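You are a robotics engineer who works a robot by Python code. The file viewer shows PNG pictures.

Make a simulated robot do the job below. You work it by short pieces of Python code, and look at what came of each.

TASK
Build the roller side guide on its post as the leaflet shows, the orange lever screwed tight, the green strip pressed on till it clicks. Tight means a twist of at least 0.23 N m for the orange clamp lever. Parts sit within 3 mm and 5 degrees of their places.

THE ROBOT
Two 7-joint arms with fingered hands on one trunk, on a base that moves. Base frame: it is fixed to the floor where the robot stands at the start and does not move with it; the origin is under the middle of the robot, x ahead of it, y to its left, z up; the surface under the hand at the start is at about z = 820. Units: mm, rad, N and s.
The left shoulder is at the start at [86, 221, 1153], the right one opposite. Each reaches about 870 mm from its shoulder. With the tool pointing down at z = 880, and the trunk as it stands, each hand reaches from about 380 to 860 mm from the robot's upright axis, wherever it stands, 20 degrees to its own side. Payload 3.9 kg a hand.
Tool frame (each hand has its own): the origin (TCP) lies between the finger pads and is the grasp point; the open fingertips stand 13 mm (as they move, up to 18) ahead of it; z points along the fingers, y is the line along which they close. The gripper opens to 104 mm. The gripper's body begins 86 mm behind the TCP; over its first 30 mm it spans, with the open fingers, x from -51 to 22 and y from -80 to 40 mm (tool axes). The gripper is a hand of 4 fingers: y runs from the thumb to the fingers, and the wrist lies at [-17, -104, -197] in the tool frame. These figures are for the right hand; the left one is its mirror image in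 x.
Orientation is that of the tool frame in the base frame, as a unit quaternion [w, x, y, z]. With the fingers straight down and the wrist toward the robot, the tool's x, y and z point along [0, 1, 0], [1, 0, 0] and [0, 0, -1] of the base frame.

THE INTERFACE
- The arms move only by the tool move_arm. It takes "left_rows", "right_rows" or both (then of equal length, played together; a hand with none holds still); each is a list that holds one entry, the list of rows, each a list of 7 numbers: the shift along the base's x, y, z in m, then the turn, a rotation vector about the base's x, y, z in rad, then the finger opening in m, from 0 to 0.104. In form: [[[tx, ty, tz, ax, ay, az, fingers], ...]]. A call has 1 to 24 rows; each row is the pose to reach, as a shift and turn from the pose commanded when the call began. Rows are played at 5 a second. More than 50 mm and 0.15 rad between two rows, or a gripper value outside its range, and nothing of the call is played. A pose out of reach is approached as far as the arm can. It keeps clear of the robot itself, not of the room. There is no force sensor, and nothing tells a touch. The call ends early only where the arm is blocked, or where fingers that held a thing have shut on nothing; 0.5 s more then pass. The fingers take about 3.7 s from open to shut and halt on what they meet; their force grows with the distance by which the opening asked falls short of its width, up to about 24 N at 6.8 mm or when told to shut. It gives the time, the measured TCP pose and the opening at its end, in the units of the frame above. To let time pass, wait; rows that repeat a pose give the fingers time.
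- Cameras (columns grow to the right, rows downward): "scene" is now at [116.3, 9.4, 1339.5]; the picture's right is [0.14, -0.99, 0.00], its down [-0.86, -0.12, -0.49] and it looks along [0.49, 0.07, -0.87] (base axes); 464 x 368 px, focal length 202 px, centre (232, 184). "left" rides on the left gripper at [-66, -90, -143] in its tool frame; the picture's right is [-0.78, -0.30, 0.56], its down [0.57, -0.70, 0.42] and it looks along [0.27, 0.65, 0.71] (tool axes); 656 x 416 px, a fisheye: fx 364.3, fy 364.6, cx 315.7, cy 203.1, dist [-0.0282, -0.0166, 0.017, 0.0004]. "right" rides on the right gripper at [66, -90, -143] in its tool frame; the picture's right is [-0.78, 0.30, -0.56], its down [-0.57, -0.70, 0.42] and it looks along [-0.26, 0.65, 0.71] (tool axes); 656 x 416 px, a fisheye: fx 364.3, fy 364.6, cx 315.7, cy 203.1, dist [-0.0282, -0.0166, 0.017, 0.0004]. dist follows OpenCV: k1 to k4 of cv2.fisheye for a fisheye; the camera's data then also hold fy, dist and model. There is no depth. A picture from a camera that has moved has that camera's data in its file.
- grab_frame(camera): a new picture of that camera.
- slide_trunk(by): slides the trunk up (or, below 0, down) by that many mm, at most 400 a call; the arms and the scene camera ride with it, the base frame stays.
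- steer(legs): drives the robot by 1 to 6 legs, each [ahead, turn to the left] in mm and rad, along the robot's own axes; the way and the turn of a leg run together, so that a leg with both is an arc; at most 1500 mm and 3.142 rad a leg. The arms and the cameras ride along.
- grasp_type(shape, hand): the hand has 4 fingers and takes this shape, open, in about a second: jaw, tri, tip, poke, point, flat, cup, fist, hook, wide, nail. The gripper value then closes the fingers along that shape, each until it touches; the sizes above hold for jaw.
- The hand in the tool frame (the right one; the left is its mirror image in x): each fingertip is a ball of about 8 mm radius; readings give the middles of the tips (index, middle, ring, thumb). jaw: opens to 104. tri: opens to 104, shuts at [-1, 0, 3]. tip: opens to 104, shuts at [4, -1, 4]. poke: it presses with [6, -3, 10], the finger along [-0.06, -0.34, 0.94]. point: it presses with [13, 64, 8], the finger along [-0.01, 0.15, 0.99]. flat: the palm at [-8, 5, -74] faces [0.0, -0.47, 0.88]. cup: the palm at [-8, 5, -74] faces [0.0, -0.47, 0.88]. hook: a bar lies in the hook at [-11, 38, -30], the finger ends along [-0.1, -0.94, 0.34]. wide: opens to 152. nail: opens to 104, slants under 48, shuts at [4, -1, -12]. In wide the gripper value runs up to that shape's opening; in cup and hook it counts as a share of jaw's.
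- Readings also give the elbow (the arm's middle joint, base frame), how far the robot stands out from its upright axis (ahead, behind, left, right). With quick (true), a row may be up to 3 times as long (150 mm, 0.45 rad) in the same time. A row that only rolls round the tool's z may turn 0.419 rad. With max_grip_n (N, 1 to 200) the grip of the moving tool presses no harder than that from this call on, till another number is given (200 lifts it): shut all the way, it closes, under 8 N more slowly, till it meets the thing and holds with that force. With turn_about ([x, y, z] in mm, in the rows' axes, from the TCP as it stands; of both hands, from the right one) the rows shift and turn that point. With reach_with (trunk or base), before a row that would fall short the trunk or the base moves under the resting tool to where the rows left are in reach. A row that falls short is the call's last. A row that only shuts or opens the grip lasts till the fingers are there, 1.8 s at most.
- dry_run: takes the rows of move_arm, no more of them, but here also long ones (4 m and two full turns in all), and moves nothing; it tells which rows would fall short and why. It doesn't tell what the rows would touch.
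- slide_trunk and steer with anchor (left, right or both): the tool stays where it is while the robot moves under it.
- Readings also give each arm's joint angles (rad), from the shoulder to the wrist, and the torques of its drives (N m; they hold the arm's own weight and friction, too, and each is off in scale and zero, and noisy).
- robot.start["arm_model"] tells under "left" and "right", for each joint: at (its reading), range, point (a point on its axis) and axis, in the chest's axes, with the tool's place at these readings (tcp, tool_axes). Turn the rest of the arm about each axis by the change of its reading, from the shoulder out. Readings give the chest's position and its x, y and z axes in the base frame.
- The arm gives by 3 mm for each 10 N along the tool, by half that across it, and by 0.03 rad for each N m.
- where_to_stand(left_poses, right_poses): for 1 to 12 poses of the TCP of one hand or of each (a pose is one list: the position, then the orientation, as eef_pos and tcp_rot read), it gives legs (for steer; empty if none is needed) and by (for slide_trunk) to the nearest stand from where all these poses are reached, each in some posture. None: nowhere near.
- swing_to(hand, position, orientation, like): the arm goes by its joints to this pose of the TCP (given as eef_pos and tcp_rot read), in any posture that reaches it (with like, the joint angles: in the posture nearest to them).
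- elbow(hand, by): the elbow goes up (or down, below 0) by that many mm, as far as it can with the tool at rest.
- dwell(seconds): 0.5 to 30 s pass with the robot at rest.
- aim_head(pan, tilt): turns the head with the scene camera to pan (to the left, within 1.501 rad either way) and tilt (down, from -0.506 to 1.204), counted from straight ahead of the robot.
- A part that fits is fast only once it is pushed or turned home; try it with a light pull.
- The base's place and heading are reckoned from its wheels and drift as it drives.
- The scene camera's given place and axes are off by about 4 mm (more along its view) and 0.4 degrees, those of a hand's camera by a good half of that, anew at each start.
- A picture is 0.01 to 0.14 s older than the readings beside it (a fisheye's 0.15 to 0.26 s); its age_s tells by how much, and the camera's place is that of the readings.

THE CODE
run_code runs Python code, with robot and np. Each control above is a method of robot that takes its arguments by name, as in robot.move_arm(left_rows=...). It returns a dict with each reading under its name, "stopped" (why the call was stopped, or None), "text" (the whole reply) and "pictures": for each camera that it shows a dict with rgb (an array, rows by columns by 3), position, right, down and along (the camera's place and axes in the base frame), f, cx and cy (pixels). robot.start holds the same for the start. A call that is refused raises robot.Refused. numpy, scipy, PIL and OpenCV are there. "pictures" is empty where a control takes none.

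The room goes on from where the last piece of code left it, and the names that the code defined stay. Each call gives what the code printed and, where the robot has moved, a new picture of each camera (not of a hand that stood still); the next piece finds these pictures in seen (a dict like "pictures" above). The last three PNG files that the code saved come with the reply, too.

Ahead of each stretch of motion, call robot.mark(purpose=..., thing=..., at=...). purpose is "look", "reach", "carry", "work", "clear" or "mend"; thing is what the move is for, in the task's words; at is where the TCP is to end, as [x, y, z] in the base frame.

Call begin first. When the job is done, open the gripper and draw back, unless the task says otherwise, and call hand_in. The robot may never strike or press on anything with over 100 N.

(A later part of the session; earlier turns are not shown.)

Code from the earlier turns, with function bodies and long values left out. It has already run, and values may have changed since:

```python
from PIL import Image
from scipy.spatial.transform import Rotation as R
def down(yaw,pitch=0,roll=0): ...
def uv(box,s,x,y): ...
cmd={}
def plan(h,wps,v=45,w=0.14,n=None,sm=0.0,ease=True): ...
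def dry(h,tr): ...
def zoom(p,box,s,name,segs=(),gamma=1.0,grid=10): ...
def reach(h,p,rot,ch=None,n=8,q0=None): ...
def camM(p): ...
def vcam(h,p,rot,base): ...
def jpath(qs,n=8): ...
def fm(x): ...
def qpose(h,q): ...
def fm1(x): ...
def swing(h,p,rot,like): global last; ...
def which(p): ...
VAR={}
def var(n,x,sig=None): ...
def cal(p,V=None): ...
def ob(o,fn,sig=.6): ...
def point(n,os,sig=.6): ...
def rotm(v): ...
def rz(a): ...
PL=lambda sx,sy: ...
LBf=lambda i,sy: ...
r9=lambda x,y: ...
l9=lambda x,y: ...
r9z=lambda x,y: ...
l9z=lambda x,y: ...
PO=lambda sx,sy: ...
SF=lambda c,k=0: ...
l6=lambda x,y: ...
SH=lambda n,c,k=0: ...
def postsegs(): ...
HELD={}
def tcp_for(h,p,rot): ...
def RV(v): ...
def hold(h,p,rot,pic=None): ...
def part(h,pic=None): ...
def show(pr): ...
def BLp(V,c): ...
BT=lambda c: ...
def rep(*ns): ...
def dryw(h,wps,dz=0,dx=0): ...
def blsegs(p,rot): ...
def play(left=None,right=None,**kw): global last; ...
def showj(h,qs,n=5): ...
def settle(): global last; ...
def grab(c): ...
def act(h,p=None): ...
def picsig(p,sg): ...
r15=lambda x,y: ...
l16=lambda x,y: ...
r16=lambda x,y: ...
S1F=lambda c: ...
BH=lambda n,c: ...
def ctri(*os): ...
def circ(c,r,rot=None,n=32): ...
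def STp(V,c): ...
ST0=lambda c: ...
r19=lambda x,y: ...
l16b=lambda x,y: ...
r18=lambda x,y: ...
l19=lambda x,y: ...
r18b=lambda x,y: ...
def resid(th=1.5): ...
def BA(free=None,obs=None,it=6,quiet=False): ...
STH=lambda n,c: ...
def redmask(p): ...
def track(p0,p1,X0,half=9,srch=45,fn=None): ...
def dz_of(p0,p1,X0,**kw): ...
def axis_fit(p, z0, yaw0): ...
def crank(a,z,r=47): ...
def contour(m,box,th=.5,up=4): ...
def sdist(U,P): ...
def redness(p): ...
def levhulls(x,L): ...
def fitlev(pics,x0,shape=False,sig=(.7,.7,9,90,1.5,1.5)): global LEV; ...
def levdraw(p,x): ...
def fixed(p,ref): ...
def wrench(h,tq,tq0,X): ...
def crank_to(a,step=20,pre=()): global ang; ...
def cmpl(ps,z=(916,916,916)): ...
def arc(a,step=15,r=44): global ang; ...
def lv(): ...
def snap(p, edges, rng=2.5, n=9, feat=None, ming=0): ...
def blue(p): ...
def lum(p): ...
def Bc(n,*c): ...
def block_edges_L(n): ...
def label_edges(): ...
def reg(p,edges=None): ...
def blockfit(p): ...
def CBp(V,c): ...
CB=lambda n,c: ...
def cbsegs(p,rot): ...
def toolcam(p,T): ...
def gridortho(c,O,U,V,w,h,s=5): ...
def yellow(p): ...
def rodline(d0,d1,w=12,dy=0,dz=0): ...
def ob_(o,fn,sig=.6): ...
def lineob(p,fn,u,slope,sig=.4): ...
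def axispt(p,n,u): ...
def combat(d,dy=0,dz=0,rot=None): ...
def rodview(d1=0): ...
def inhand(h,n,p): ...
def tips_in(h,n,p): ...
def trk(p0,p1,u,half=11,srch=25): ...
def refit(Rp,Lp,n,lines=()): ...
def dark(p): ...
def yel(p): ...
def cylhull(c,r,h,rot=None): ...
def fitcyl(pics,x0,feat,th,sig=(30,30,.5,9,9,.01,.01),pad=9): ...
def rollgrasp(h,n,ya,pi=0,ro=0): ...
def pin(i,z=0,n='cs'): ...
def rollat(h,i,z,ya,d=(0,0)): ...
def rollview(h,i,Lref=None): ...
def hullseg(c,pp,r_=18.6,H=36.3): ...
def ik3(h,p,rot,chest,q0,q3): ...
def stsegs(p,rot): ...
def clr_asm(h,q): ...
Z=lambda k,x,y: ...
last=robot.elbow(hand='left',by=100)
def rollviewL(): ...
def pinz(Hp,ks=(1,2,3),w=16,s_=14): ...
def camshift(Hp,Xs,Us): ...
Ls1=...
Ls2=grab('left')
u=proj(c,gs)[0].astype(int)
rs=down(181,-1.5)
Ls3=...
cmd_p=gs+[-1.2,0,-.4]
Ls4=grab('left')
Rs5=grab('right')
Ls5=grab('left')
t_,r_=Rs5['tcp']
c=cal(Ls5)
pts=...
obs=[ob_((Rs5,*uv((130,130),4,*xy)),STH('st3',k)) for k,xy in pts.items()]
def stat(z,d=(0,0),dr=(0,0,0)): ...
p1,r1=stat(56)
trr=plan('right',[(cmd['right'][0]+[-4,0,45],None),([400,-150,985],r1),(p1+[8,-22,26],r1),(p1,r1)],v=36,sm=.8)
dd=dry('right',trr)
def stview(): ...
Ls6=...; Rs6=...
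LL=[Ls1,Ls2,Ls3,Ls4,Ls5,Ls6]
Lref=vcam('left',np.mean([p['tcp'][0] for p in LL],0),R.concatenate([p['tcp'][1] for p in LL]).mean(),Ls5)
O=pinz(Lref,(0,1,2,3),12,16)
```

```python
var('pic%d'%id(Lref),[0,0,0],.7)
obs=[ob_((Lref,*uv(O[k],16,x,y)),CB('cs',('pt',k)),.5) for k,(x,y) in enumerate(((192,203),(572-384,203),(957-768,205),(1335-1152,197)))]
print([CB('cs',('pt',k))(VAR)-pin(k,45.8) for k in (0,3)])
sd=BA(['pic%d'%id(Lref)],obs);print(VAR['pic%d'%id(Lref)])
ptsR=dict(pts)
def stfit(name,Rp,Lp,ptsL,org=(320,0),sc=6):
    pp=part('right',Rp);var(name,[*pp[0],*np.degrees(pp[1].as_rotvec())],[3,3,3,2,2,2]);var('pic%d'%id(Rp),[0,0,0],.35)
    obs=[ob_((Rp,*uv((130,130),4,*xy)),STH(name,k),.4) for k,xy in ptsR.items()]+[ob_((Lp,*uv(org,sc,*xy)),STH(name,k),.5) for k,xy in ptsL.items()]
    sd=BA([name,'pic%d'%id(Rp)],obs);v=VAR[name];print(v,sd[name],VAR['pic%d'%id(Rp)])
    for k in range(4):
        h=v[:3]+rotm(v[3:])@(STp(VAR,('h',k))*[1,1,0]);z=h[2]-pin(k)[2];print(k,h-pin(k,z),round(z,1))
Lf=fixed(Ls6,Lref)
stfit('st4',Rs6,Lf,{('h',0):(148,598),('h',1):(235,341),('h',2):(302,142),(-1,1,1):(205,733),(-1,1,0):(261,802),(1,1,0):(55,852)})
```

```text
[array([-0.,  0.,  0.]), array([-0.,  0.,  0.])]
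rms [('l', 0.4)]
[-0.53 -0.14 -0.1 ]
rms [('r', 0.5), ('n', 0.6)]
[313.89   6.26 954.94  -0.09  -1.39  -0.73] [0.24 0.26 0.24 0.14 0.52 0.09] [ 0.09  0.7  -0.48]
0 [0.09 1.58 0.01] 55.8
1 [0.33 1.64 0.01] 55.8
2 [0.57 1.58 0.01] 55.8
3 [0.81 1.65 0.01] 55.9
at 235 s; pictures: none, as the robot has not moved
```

```python
d=(-.3,-1.0);dr=(0,0,-.2)
play(right=[(*stat(z,d,dr),0) for z in (52,48.5)])
def stview():
    settle();Hp=grab('right');Op=fixed(grab('left'),Lref);pp=part('right',Hp);print(show(pp),last['right_fingertips'],last['right_joint torques'])
    sg=stsegs(*pp)+[(circ(pin(k,z),r_),(0,255,255)) for k in range(4) for z,r_ in ((35.6,18.6),(45.8,2.6))]
    zoom(cal(Hp),(110,130,450,400),4,'a.png',sg,gamma=.7);zoom(cal(Op),(320,0,450,200),6,'b.png',sg,gamma=.7);return Hp,Op
Rs7,Ls7=stview()
PL={('h',0):(148,598),('h',1):(235,341),('h',2):(302,142)};P2={}
for k,xy in PL.items():
    t=trk(Lf,Ls7,uv((320,0),6,*xy),7,14);print(t);P2[k]=(xy[0]+6*t[0],xy[1]+6*t[1])
print([trk(Rs5,Rs7,uv((130,130),4,*ptsR[k]),10,4) for k in (('h',3),('h',2),(1,1,1))])
stfit('st5',Rs7,Ls7,P2)
```

```text
right at [312.15   2.86 959.87] err [ 0.28  0.24 -0.35] read err [-0.86 -0.02 -1.02] [ 0.04  0.12 -0.11] gap 17.0 t 235.6 q [0.96, 0.586, -1.302, 1.951, 1.717, -1.557, -1.62]
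(array([313.6 ,   4.1 , 947.55]), array([ 0.02, -1.  , -1.34])) [[7.4, 15.1, 3.0], [-11.9, 16.0, 3.8], [-29.9, -3.5, -64.6], [-0.7, -19.6, 3.4]] [14.01, 1.14, 7.27, 3.77, 0.07, -0.16, -0.03]
[7.65 5.63 0.97]
[6.24 6.15 0.97]
[5.3  6.15 0.98]
[array([-0.5 ,  1.86,  0.92]), array([0.07, 1.02, 0.99]), array([ 0.93, -1.04,  0.96])]
rms [('r', 0.5), ('n', 0.8)]
[313.72   4.06 947.57  -0.02  -1.02  -1.3 ] [0.25 0.29 0.25 0.17 0.66 0.11] [ 0.1  -0.04 -0.  ]
0 [ 0.45 -0.62  0.01] 48.5
1 [ 0.25 -0.55  0.01] 48.5
2 [ 0.04 -0.6   0.01] 48.4
3 [-0.16 -0.53  0.01] 48.4
at 236 s; pictures: scene, right, a.png, b.png
```

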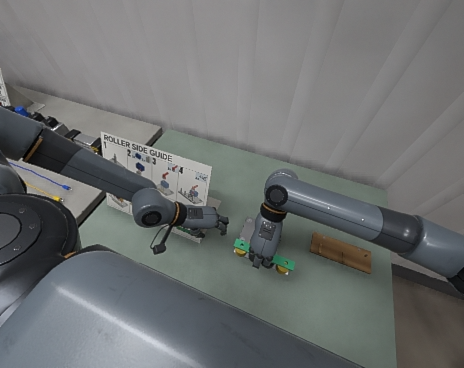

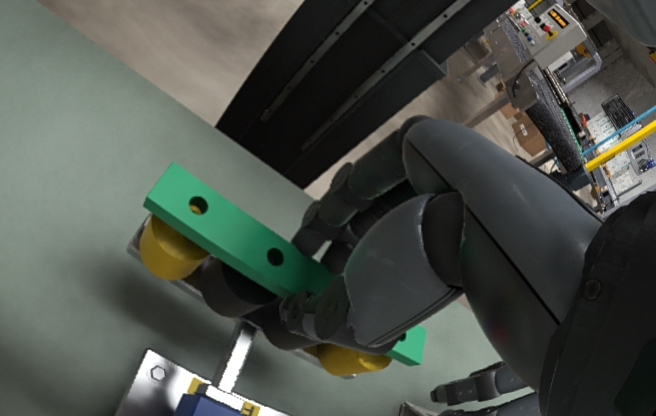

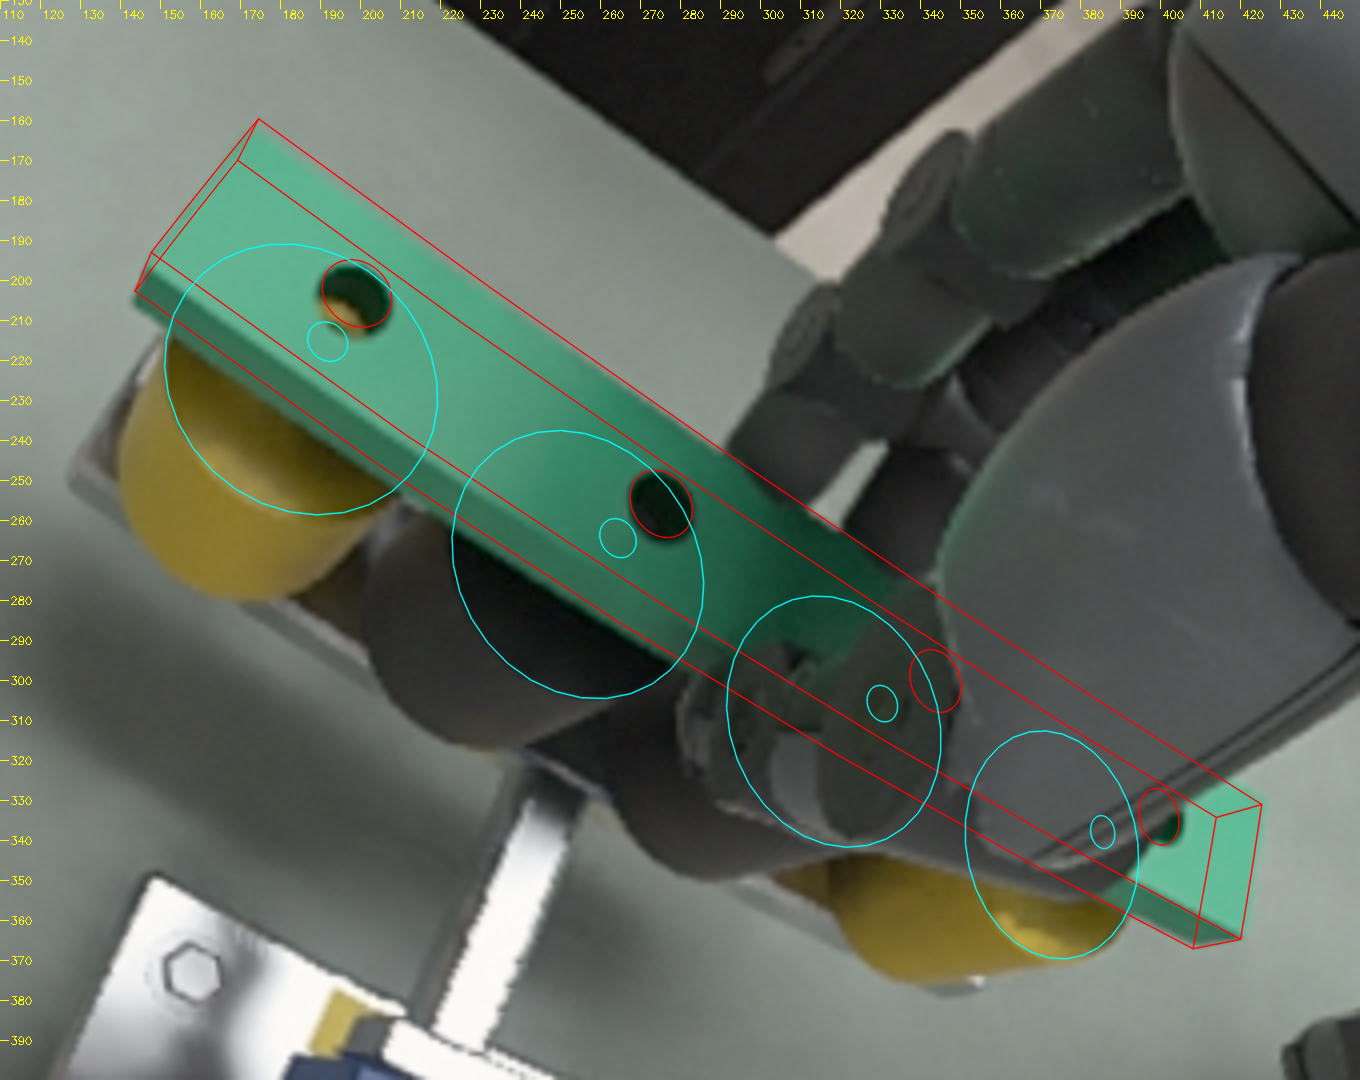

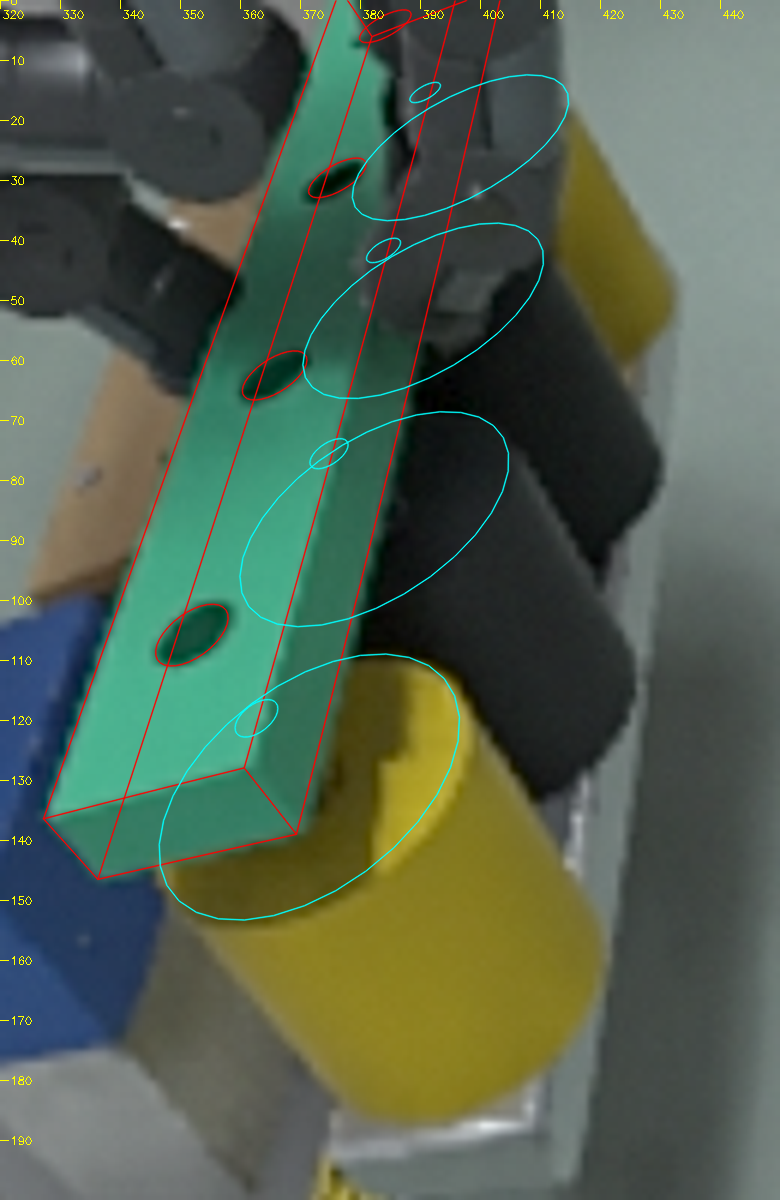

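```python
d=(-.2,-.7);dr=(0,0,-.15);tq0=np.array(last['right_joint torques'])
play(right=[(*stat(z,d,dr),0) for z in (46.5,44.5,42.5,41)])
Rs8,Ls8=stview()
def stfit2(name,Rp,Lp):
    pp=part('right',Rp);var(name,[*pp[0],*np.degrees(pp[1].as_rotvec())],[3,3,3,2,2,2]);var('pic%d'%id(Rp),[0,0,0],.35);obs=[]
    for k in (('h',3),('h',2),(1,1,1),(-1,-1,1)):
        u0=np.array(uv((130,130),4,*ptsR[k]));t=trk(Rs6,Rp,u0,10,5);print(t,end=' ');obs.append(ob_((Rp,*(u0+t[:2])),STH(name,k),.4))
    for k,xy in PL.items():
        u0=np.array(uv((320,0),6,*xy));t=trk(Lf,Lp,u0,7,22);print(t,end=' ');obs.append(ob_((Lp,*(u0+t[:2])),STH(name,k),.5))
    sd=BA([name,'pic%d'%id(Rp)],obs);v=VAR[name];print(v,sd[name],VAR['pic%d'%id(Rp)])
    for k in range(4):
        h=v[:3]+rotm(v[3:])@(STp(VAR,('h',k))*[1,1,0]);z=h[2]-pin(k)[2];print(k,h-pin(k,z),round(z,1))
stfit2('st6',Rs8,Ls8);print(wrench('right',last['right_joint torques'],tq0,cmd['right'][0])*1000)
```

```text
right at [312.77   2.02 952.71] err [ 0.66 -0.89 -0.01] read err [ 0.19 -0.91  0.08] [ 0.07  0.11 -0.15] gap 17.0 t 237.2 q [0.951, 0.581, -1.312, 1.939, 1.703, -1.55, -1.632]
(array([314.1 ,   3.06, 940.12]), array([ 0.03, -0.98, -1.34])) [[7.5, 16.1, 4.9], [-11.9, 16.0, 3.8], [-29.9, -3.5, -64.6], [-0.2, -20.3, 3.0]] [14.14, 0.82, 7.13, 3.77, 0.04, -0.28, 0.0]
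[0.82 0.56 0.78] [-0.19  0.91  0.78] [ 1.49 -0.36  0.98] [-0.35  1.49  0.98] [13.76 12.22  0.96] [12.21 12.95  0.98] [11.15 12.77  0.95] rms [('r', 1.0), ('n', 0.5)]
[313.95   3.18 939.96   0.53  -1.98  -1.31] [0.36 0.31 0.26 0.24 1.47 0.15] [-0.15 -0.15  0.01]
0 [ 0.55 -1.5   0.01] 41.5
1 [ 0.34 -1.42  0.01] 41.1
2 [ 0.13 -1.48  0.01] 40.6
3 [-0.08 -1.4   0.01] 40.2
[-0.03  0.51 -0.12]
at 238 s; pictures: scene, right, a.png, b.png
```

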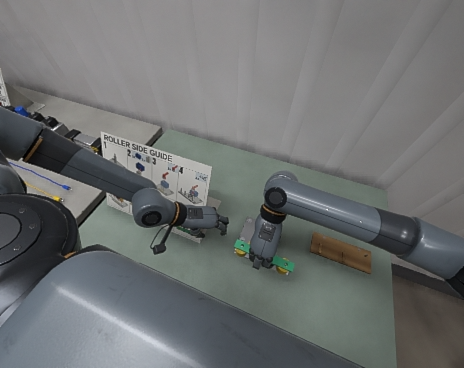

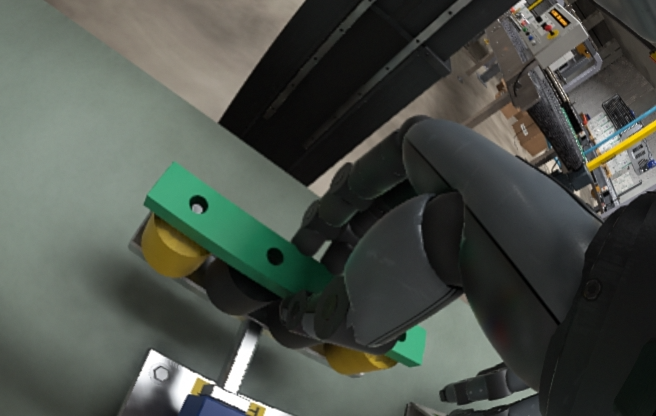

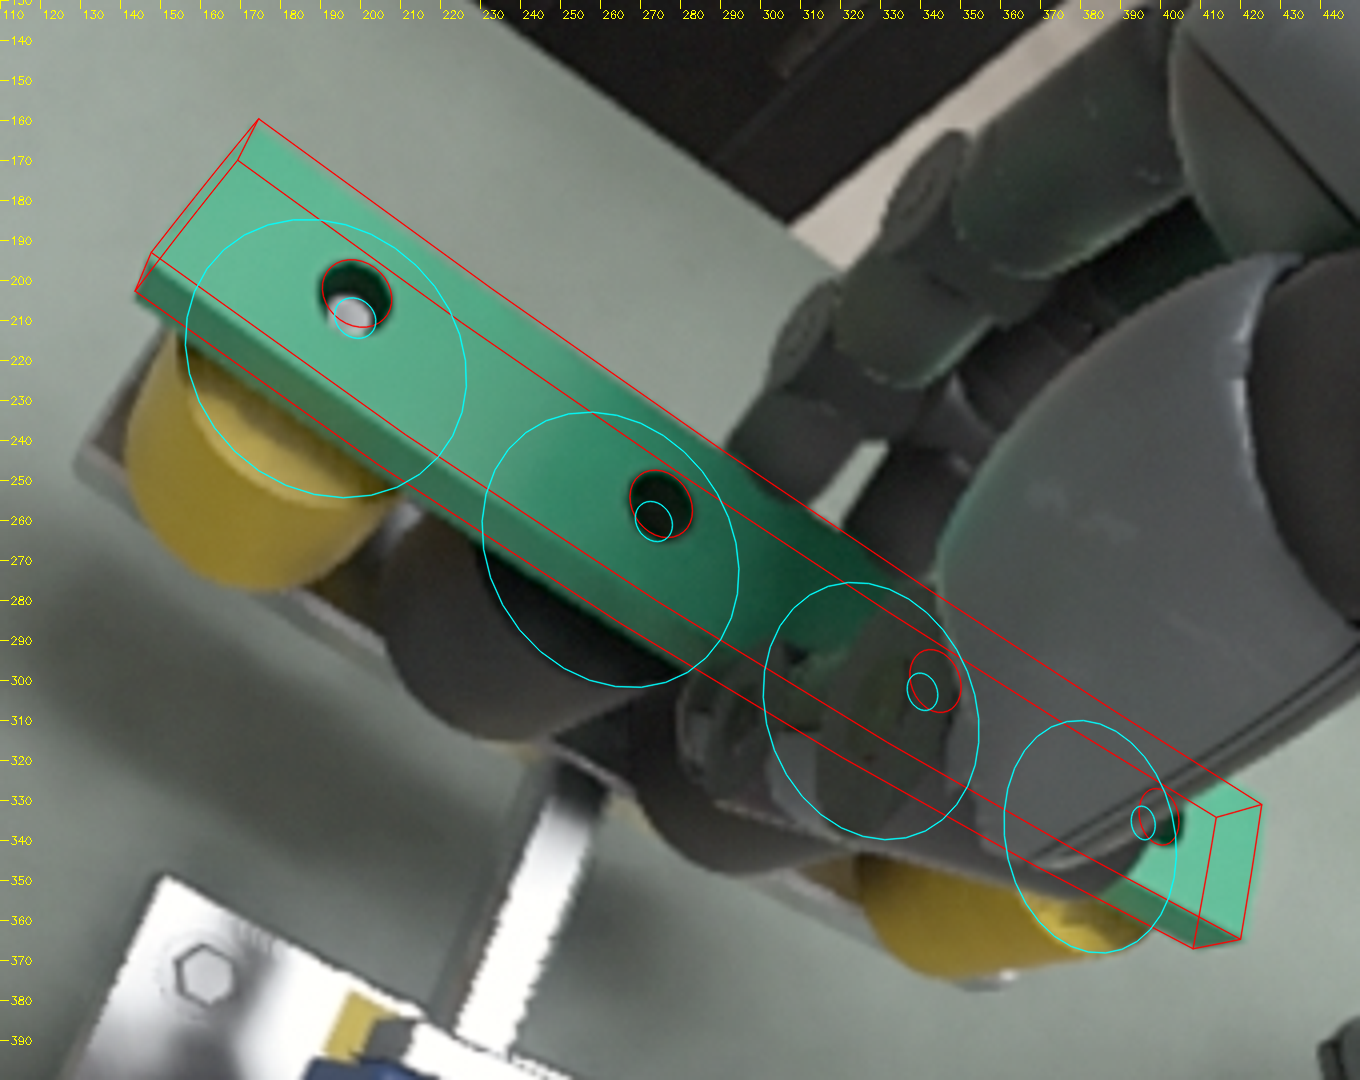

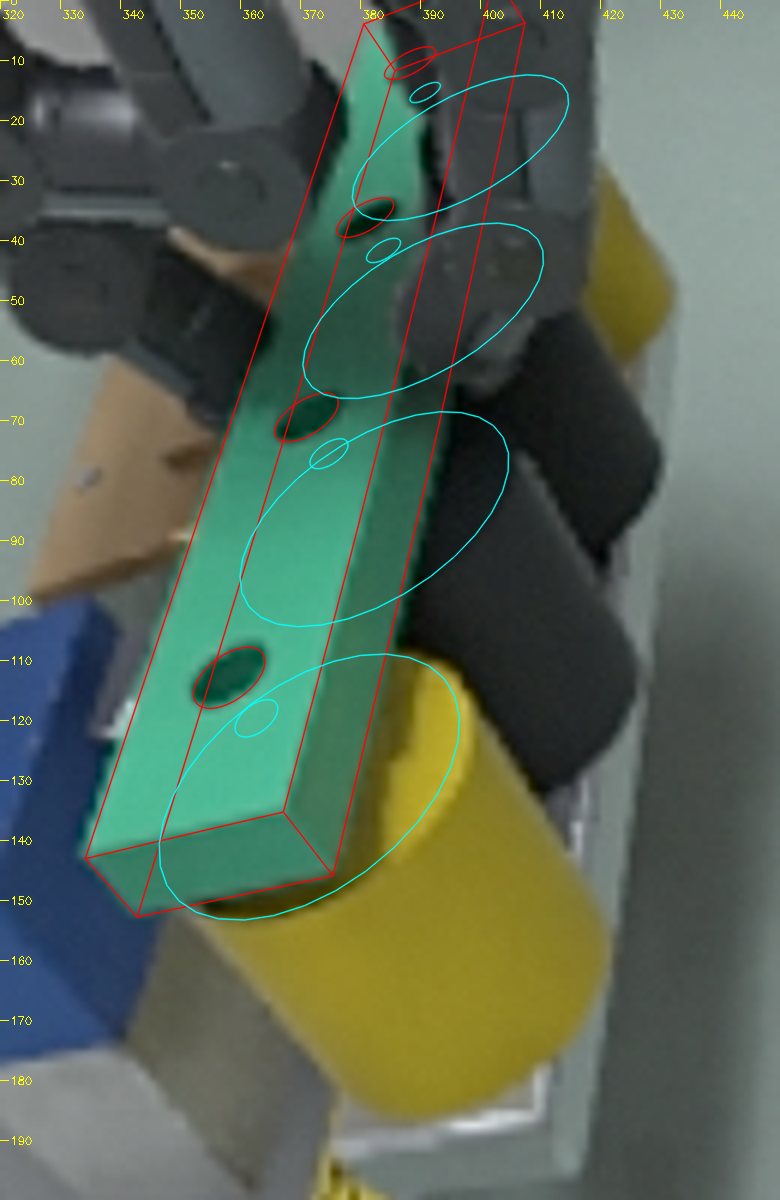

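```python
d=(-.2,.2);dr=(0,0,-.15)
play(right=[(*stat(z,d,dr),0) for z in (39.5,38,36.5,35.3)])
Rs9,Ls9=stview()
stfit2('st7',Rs9,Ls9);print(wrench('right',last['right_joint torques'],tq0,cmd['right'][0])*1000)
```

```text
right at [312.14   3.92 949.36] err [-0.08  0.11  2.34] read err [-0.82  0.49  2.08] [ 0.08  0.06 -0.17] gap 17.0 t 238.9 q [0.948, 0.572, -1.319, 1.929, 1.693, -1.545, -1.635]
(array([313.5,   4.8, 934.8]), array([ 0.08, -1.04, -1.31])) [[8.6, 14.9, 4.5], [-11.2, 14.7, 3.3], [-29.9, -3.5, -64.6], [-0.2, -20.3, 3.0]] [12.86, 0.55, 6.39, 3.92, 0.25, -0.25, -0.01]
[ 3.42 -5.2   0.46] [ 0.24 -0.42  0.81] [0.8  1.58 0.97] [ 0.88 -0.66  0.98] [16.44 19.98  0.88] [15.01 18.84  0.87] [15.66 17.82  0.64] rms [('r', 3.0), ('n', 0.9)]
[314.42   4.4  935.17  -0.06  -7.64  -2.56] [0.35 0.31 0.27 0.25 1.41 0.16] [ 0.05 -0.09  0.17]
0 [ 2.35 -0.33  0.01] 36.2
1 [ 1.19 -0.22  0.01] 36.1
2 [ 0.02 -0.25  0.01] 36.0
3 [-1.14 -0.14  0.01] 35.9
[1.33 0.44 1.67]
at 239 s; pictures: scene, right, a.png, b.png
```

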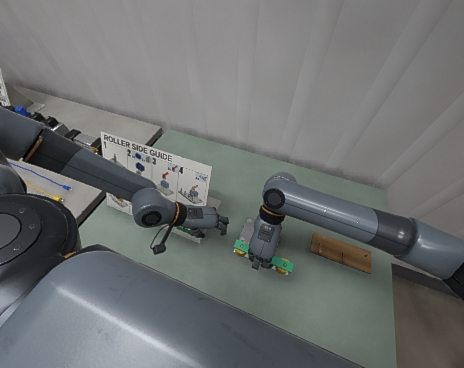

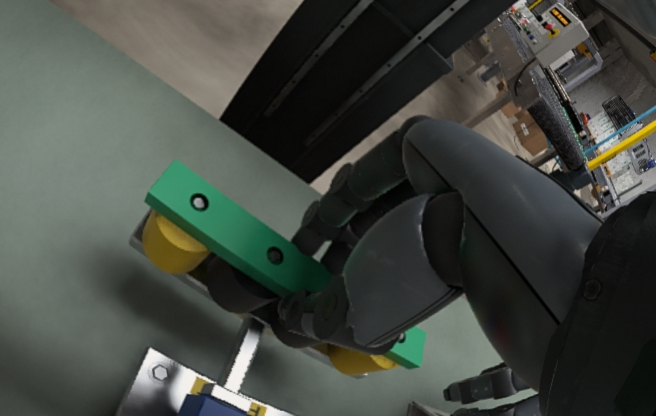

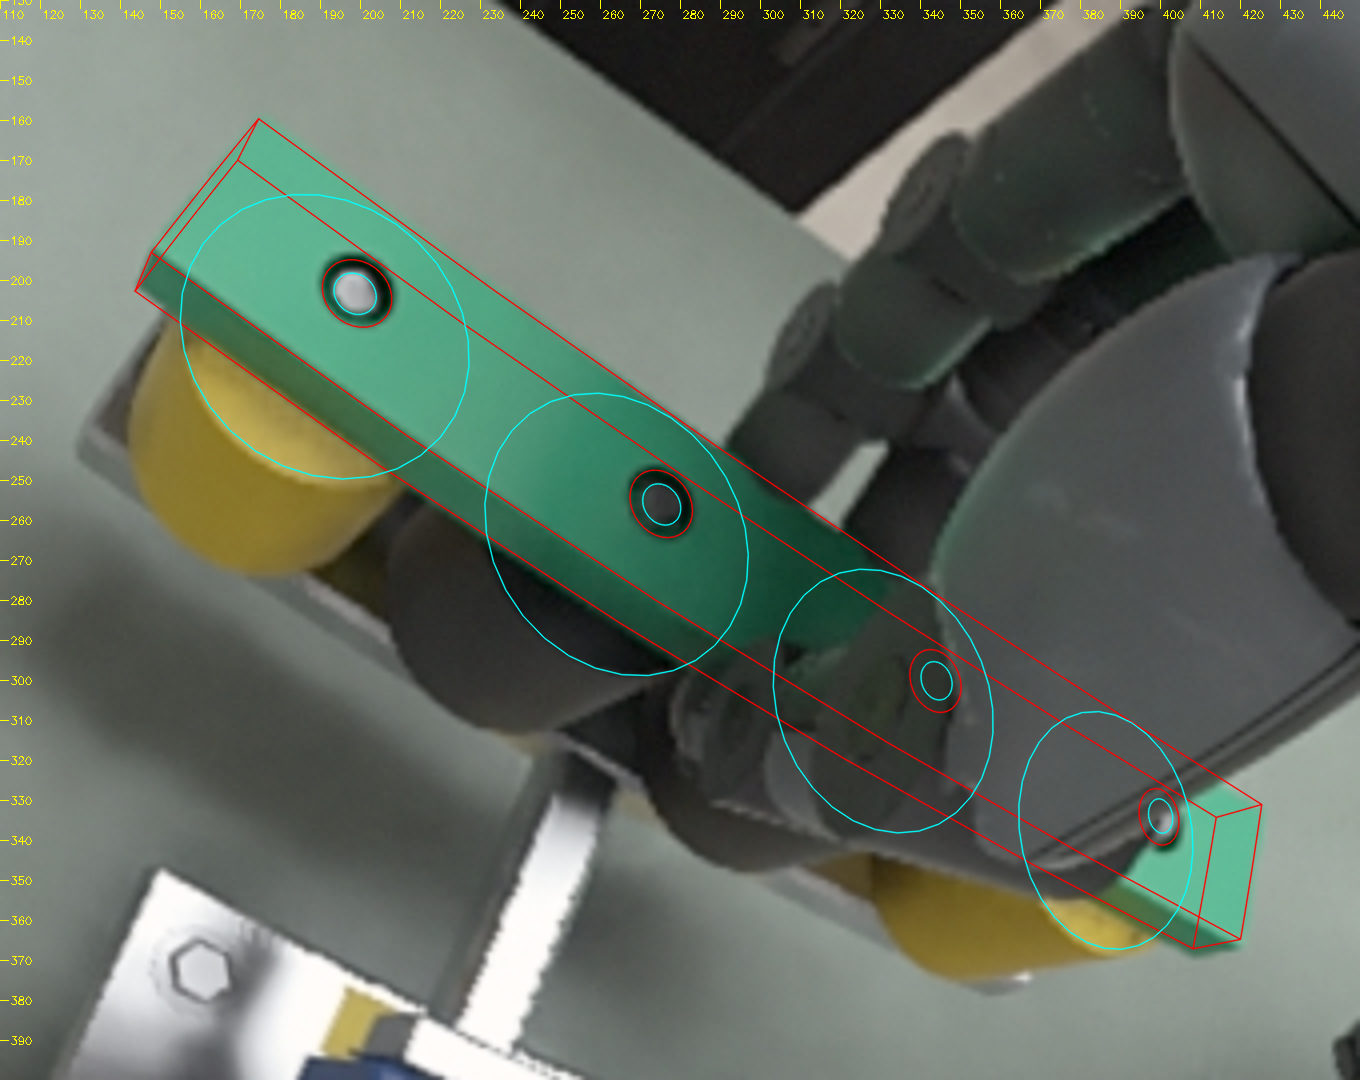

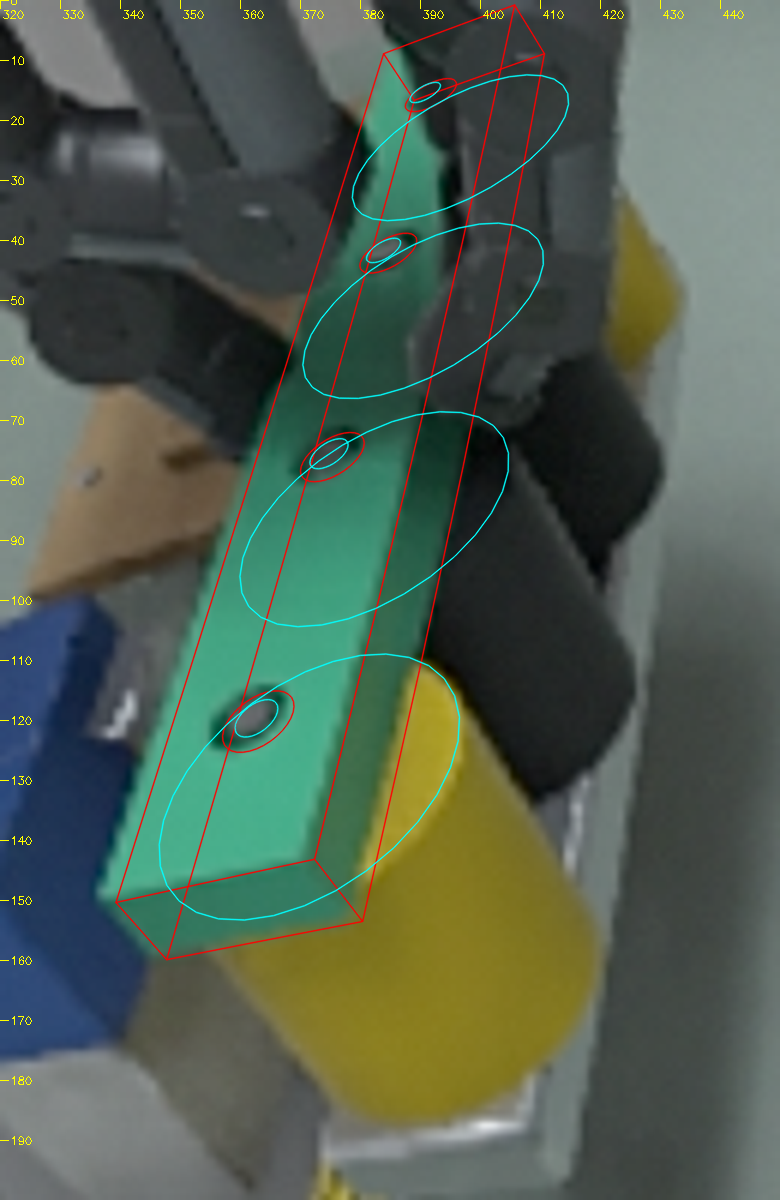

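```python
robot.mark(purpose='work',thing='green strip',at=stat(29)[0].tolist())
def stcheck(tag=''):
    settle();Hp=grab('right');Op=fixed(grab('left'),Lref)
    print(tag,'tcp',Hp['est'][:3].mean(0),'cmd',cmd['right'][0],'F',wrench('right',last['right_joint torques'],tq0,cmd['right'][0])*1000,last['right_fingertips'])
    print('  L strip',trk(Ls9,Op,(339,150),6,6),trk(Ls9,Op,(372,146),7,6),'roller',trk(Ls9,Op,(414,168),7,6),'bar',trk(Ls9,Op,(412,194),7,6),'block',trk(Ls9,Op,(287,147),8,4),'lever',trk(Ls9,Op,(285,120),12,4))
    return Hp,Op
d=(.2,0)
play(right=[(*stat(z,d,dr),0) for z in (34,32.5,31.5)],max_grip_n=20)
Ra,La=stcheck('31.5')
Image.fromarray(np.hstack([zoom(p,(325,30,435,205),6,None,[],gamma=.7) for p in (Ls9,La)])).save('b.png')
```

```text
right at [312.39   4.06 946.59] err [-0.3   0.46  3.37] read err [-1.09  1.4   3.58] [ 0.12 -0.   -0.12] gap 16.2 t 240.2 q [0.946, 0.571, -1.321, 1.923, 1.691, -1.543, -1.641]
31.5 tcp [312.58   4.22 946.74] cmd [312.69   3.6  943.22] F [-0.07  0.08  8.35] [[7.8, 14.6, 4.6], [-11.2, 14.7, 3.3], [-29.9, -3.5, -64.6], [-1.2, -18.1, 2.6]]
  L strip [0.02 1.54 0.99] [0.03 1.59 0.98] roller [-0.02 -0.09  0.99] bar [-0.24  0.56  0.98] block [-0.11 -0.04  0.99] lever [-0.18  0.22  0.99]
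at 241 s; pictures: scene, b.png
```

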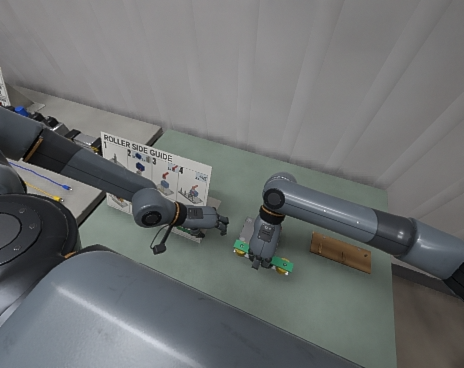

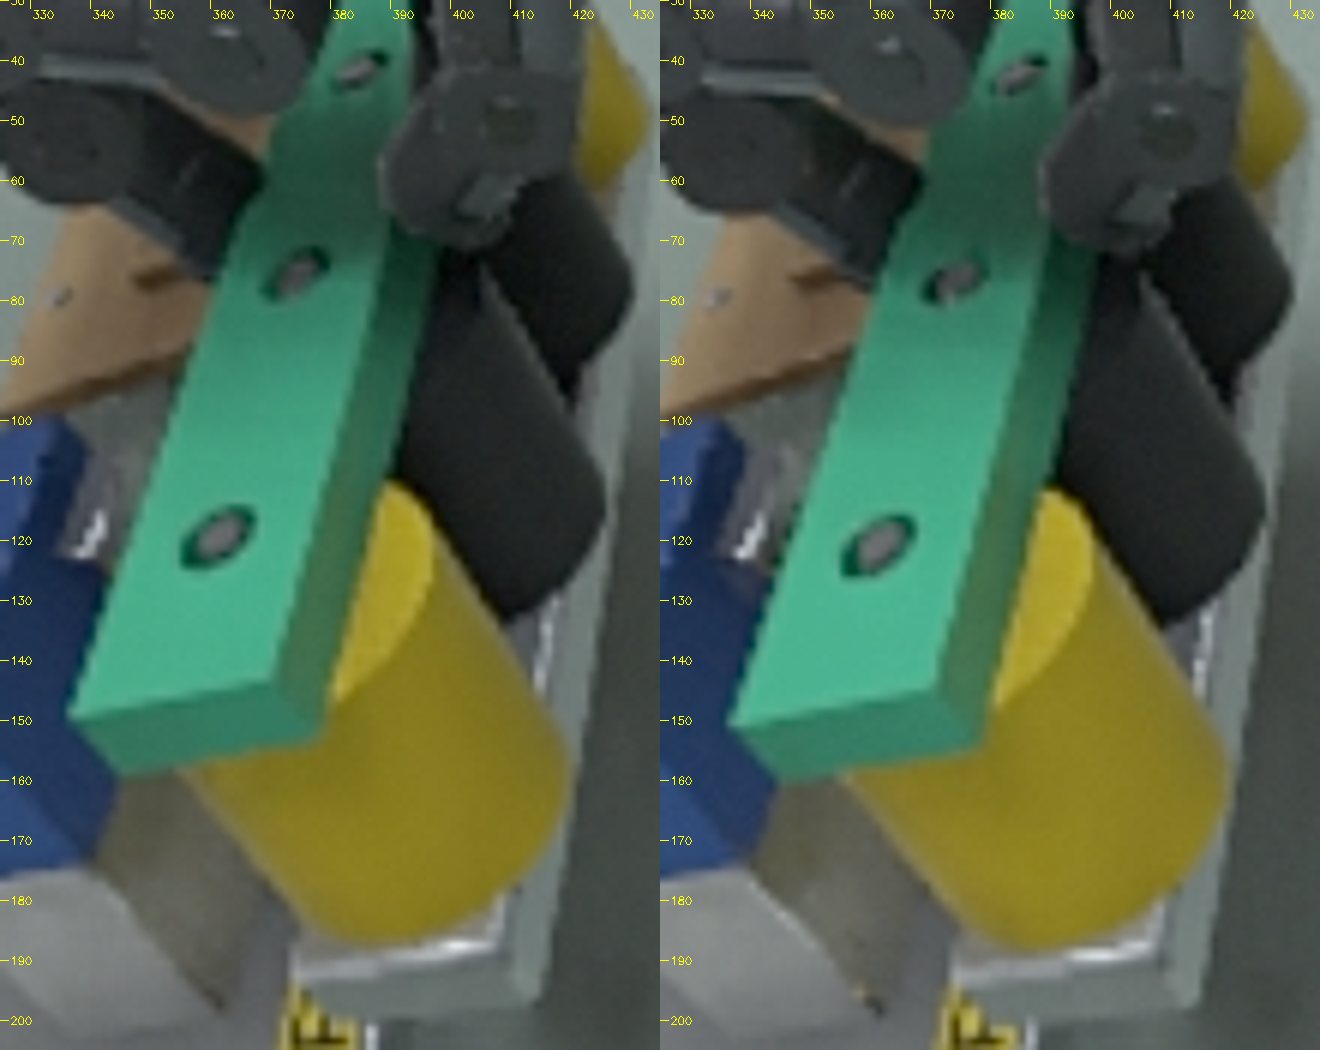

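```python
play(right=[(*stat(z,d,dr),0) for z in (30,28.3,26.8)])
Rb,Lb=stcheck('26.8')
Image.fromarray(np.hstack([zoom(p,(325,30,435,205),6,None,[],gamma=.7) for p in (La,Lb)])).save('b.png')
Image.fromarray(np.hstack([zoom(p,(130,150,320,350),4,None,[],gamma=.6) for p in (Ra,Rb)])).save('a.png')
```

```text
right at [312.07   4.61 946.45] err [-0.71  1.01  7.92] read err [-1.98  0.3   7.87] [ 0.12 -0.08 -0.14] gap 16.3 t 241.5 q [0.946, 0.567, -1.321, 1.918, 1.689, -1.543, -1.644]
26.8 tcp [312.3    4.56 946.64] cmd [312.78   3.6  938.53] F [-0.91 -0.88 17.79] [[7.8, 14.6, 4.6], [-10.7, 15.4, 3.9], [-29.9, -3.5, -64.6], [-1.2, -18.1, 2.6]]
  L strip [-0.33  2.58  0.98] [-0.72  2.93  0.98] roller [-0.99  1.97  0.98] bar [-1.11  1.74  0.98] block [-0.34  0.07  0.97] lever [-0.74  0.85  0.99]
at 242 s; pictures: scene, b.png, a.png
```

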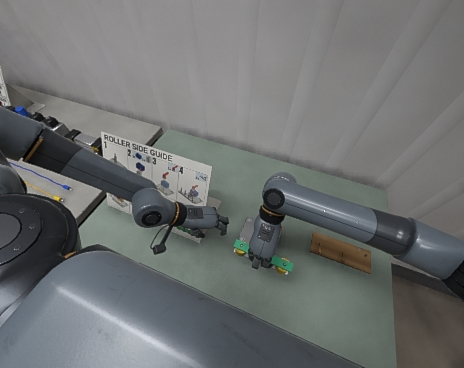

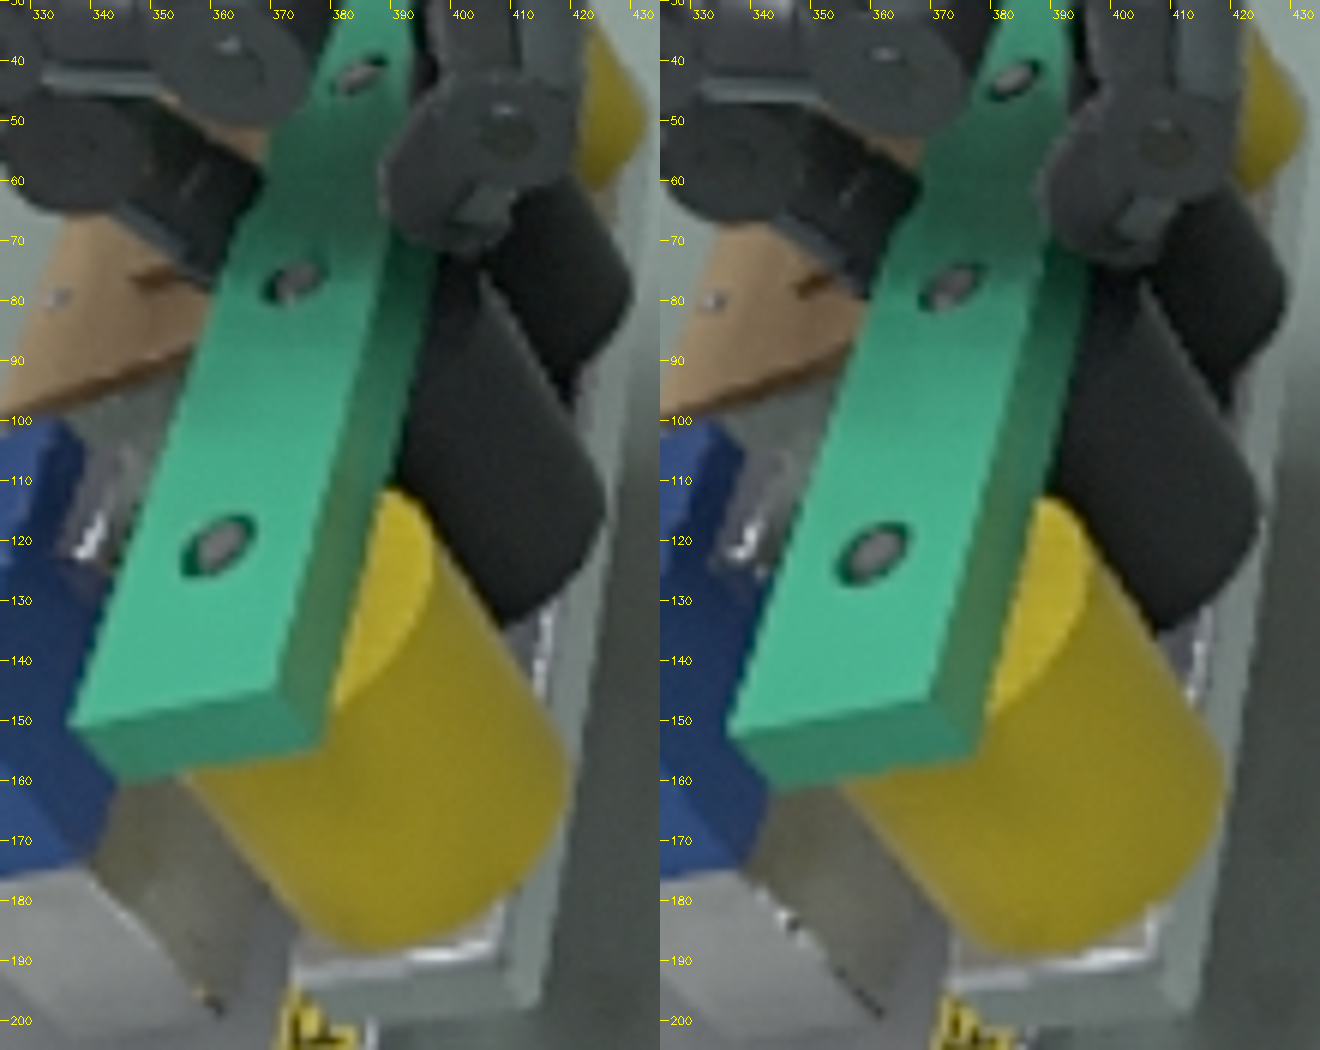

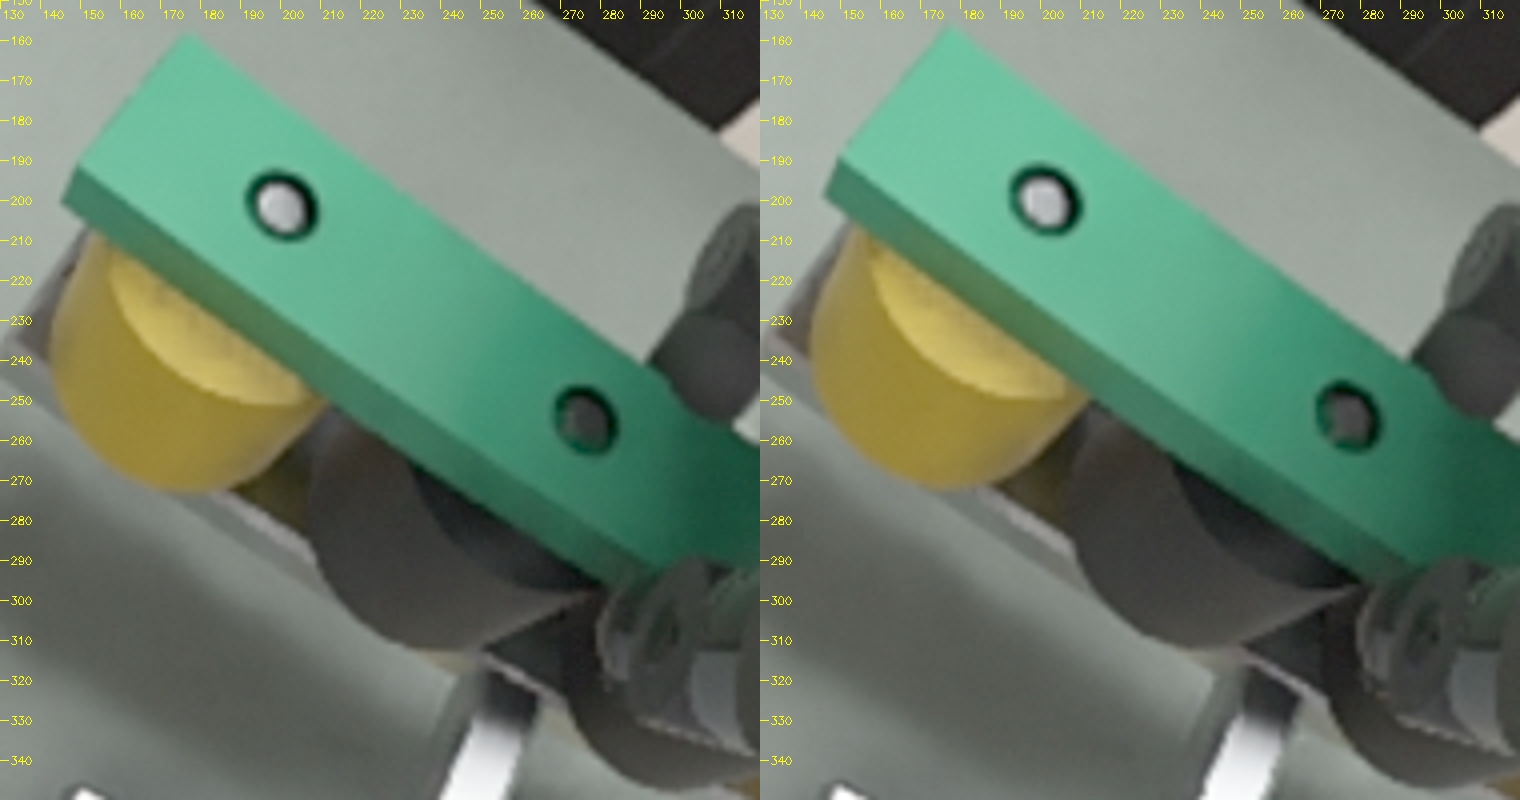

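```python
robot.mark(purpose='work',thing='green strip',at=stat(40.5)[0].tolist())
d=(.6,.3)
play(right=[(*stat(z,d,dr),0) for z in (31,35,37.5,39,40.3)])
Rc,Lc=stcheck('40.3')
Image.fromarray(np.hstack([zoom(p,(325,30,435,205),6,None,[],gamma=.7) for p in (La,Lc)])).save('b.png')
Image.fromarray(np.hstack([zoom(p,(130,150,320,350),4,None,[],gamma=.6) for p in (Ra,Rc)])).save('a.png')
```

```text
right at [313.62   4.01 951.05] err [ 0.7   0.1  -0.97] read err [ 0.48  0.29 -1.42] [ 0.06  0.23 -0.13] gap 14.2 t 243.3 q [0.949, 0.572, -1.312, 1.925, 1.7, -1.552, -1.637]
40.3 tcp [313.66   3.98 950.81] cmd [312.92   3.91 952.02] F [-0.09 -0.06 -4.55] [[8.1, 14.7, 5.1], [-11.3, 15.3, 3.9], [-29.9, -3.5, -64.6], [-1.2, -18.1, 2.6]]
  L strip [0.78 1.21 0.98] [0.72 0.24 0.97] roller [ 1.15 -1.56  0.98] bar [ 1.8  -1.18  0.98] block [0.27 0.27 0.98] lever [0.45 0.28 0.98]
at 244 s; pictures: scene, right, b.png, a.png
```

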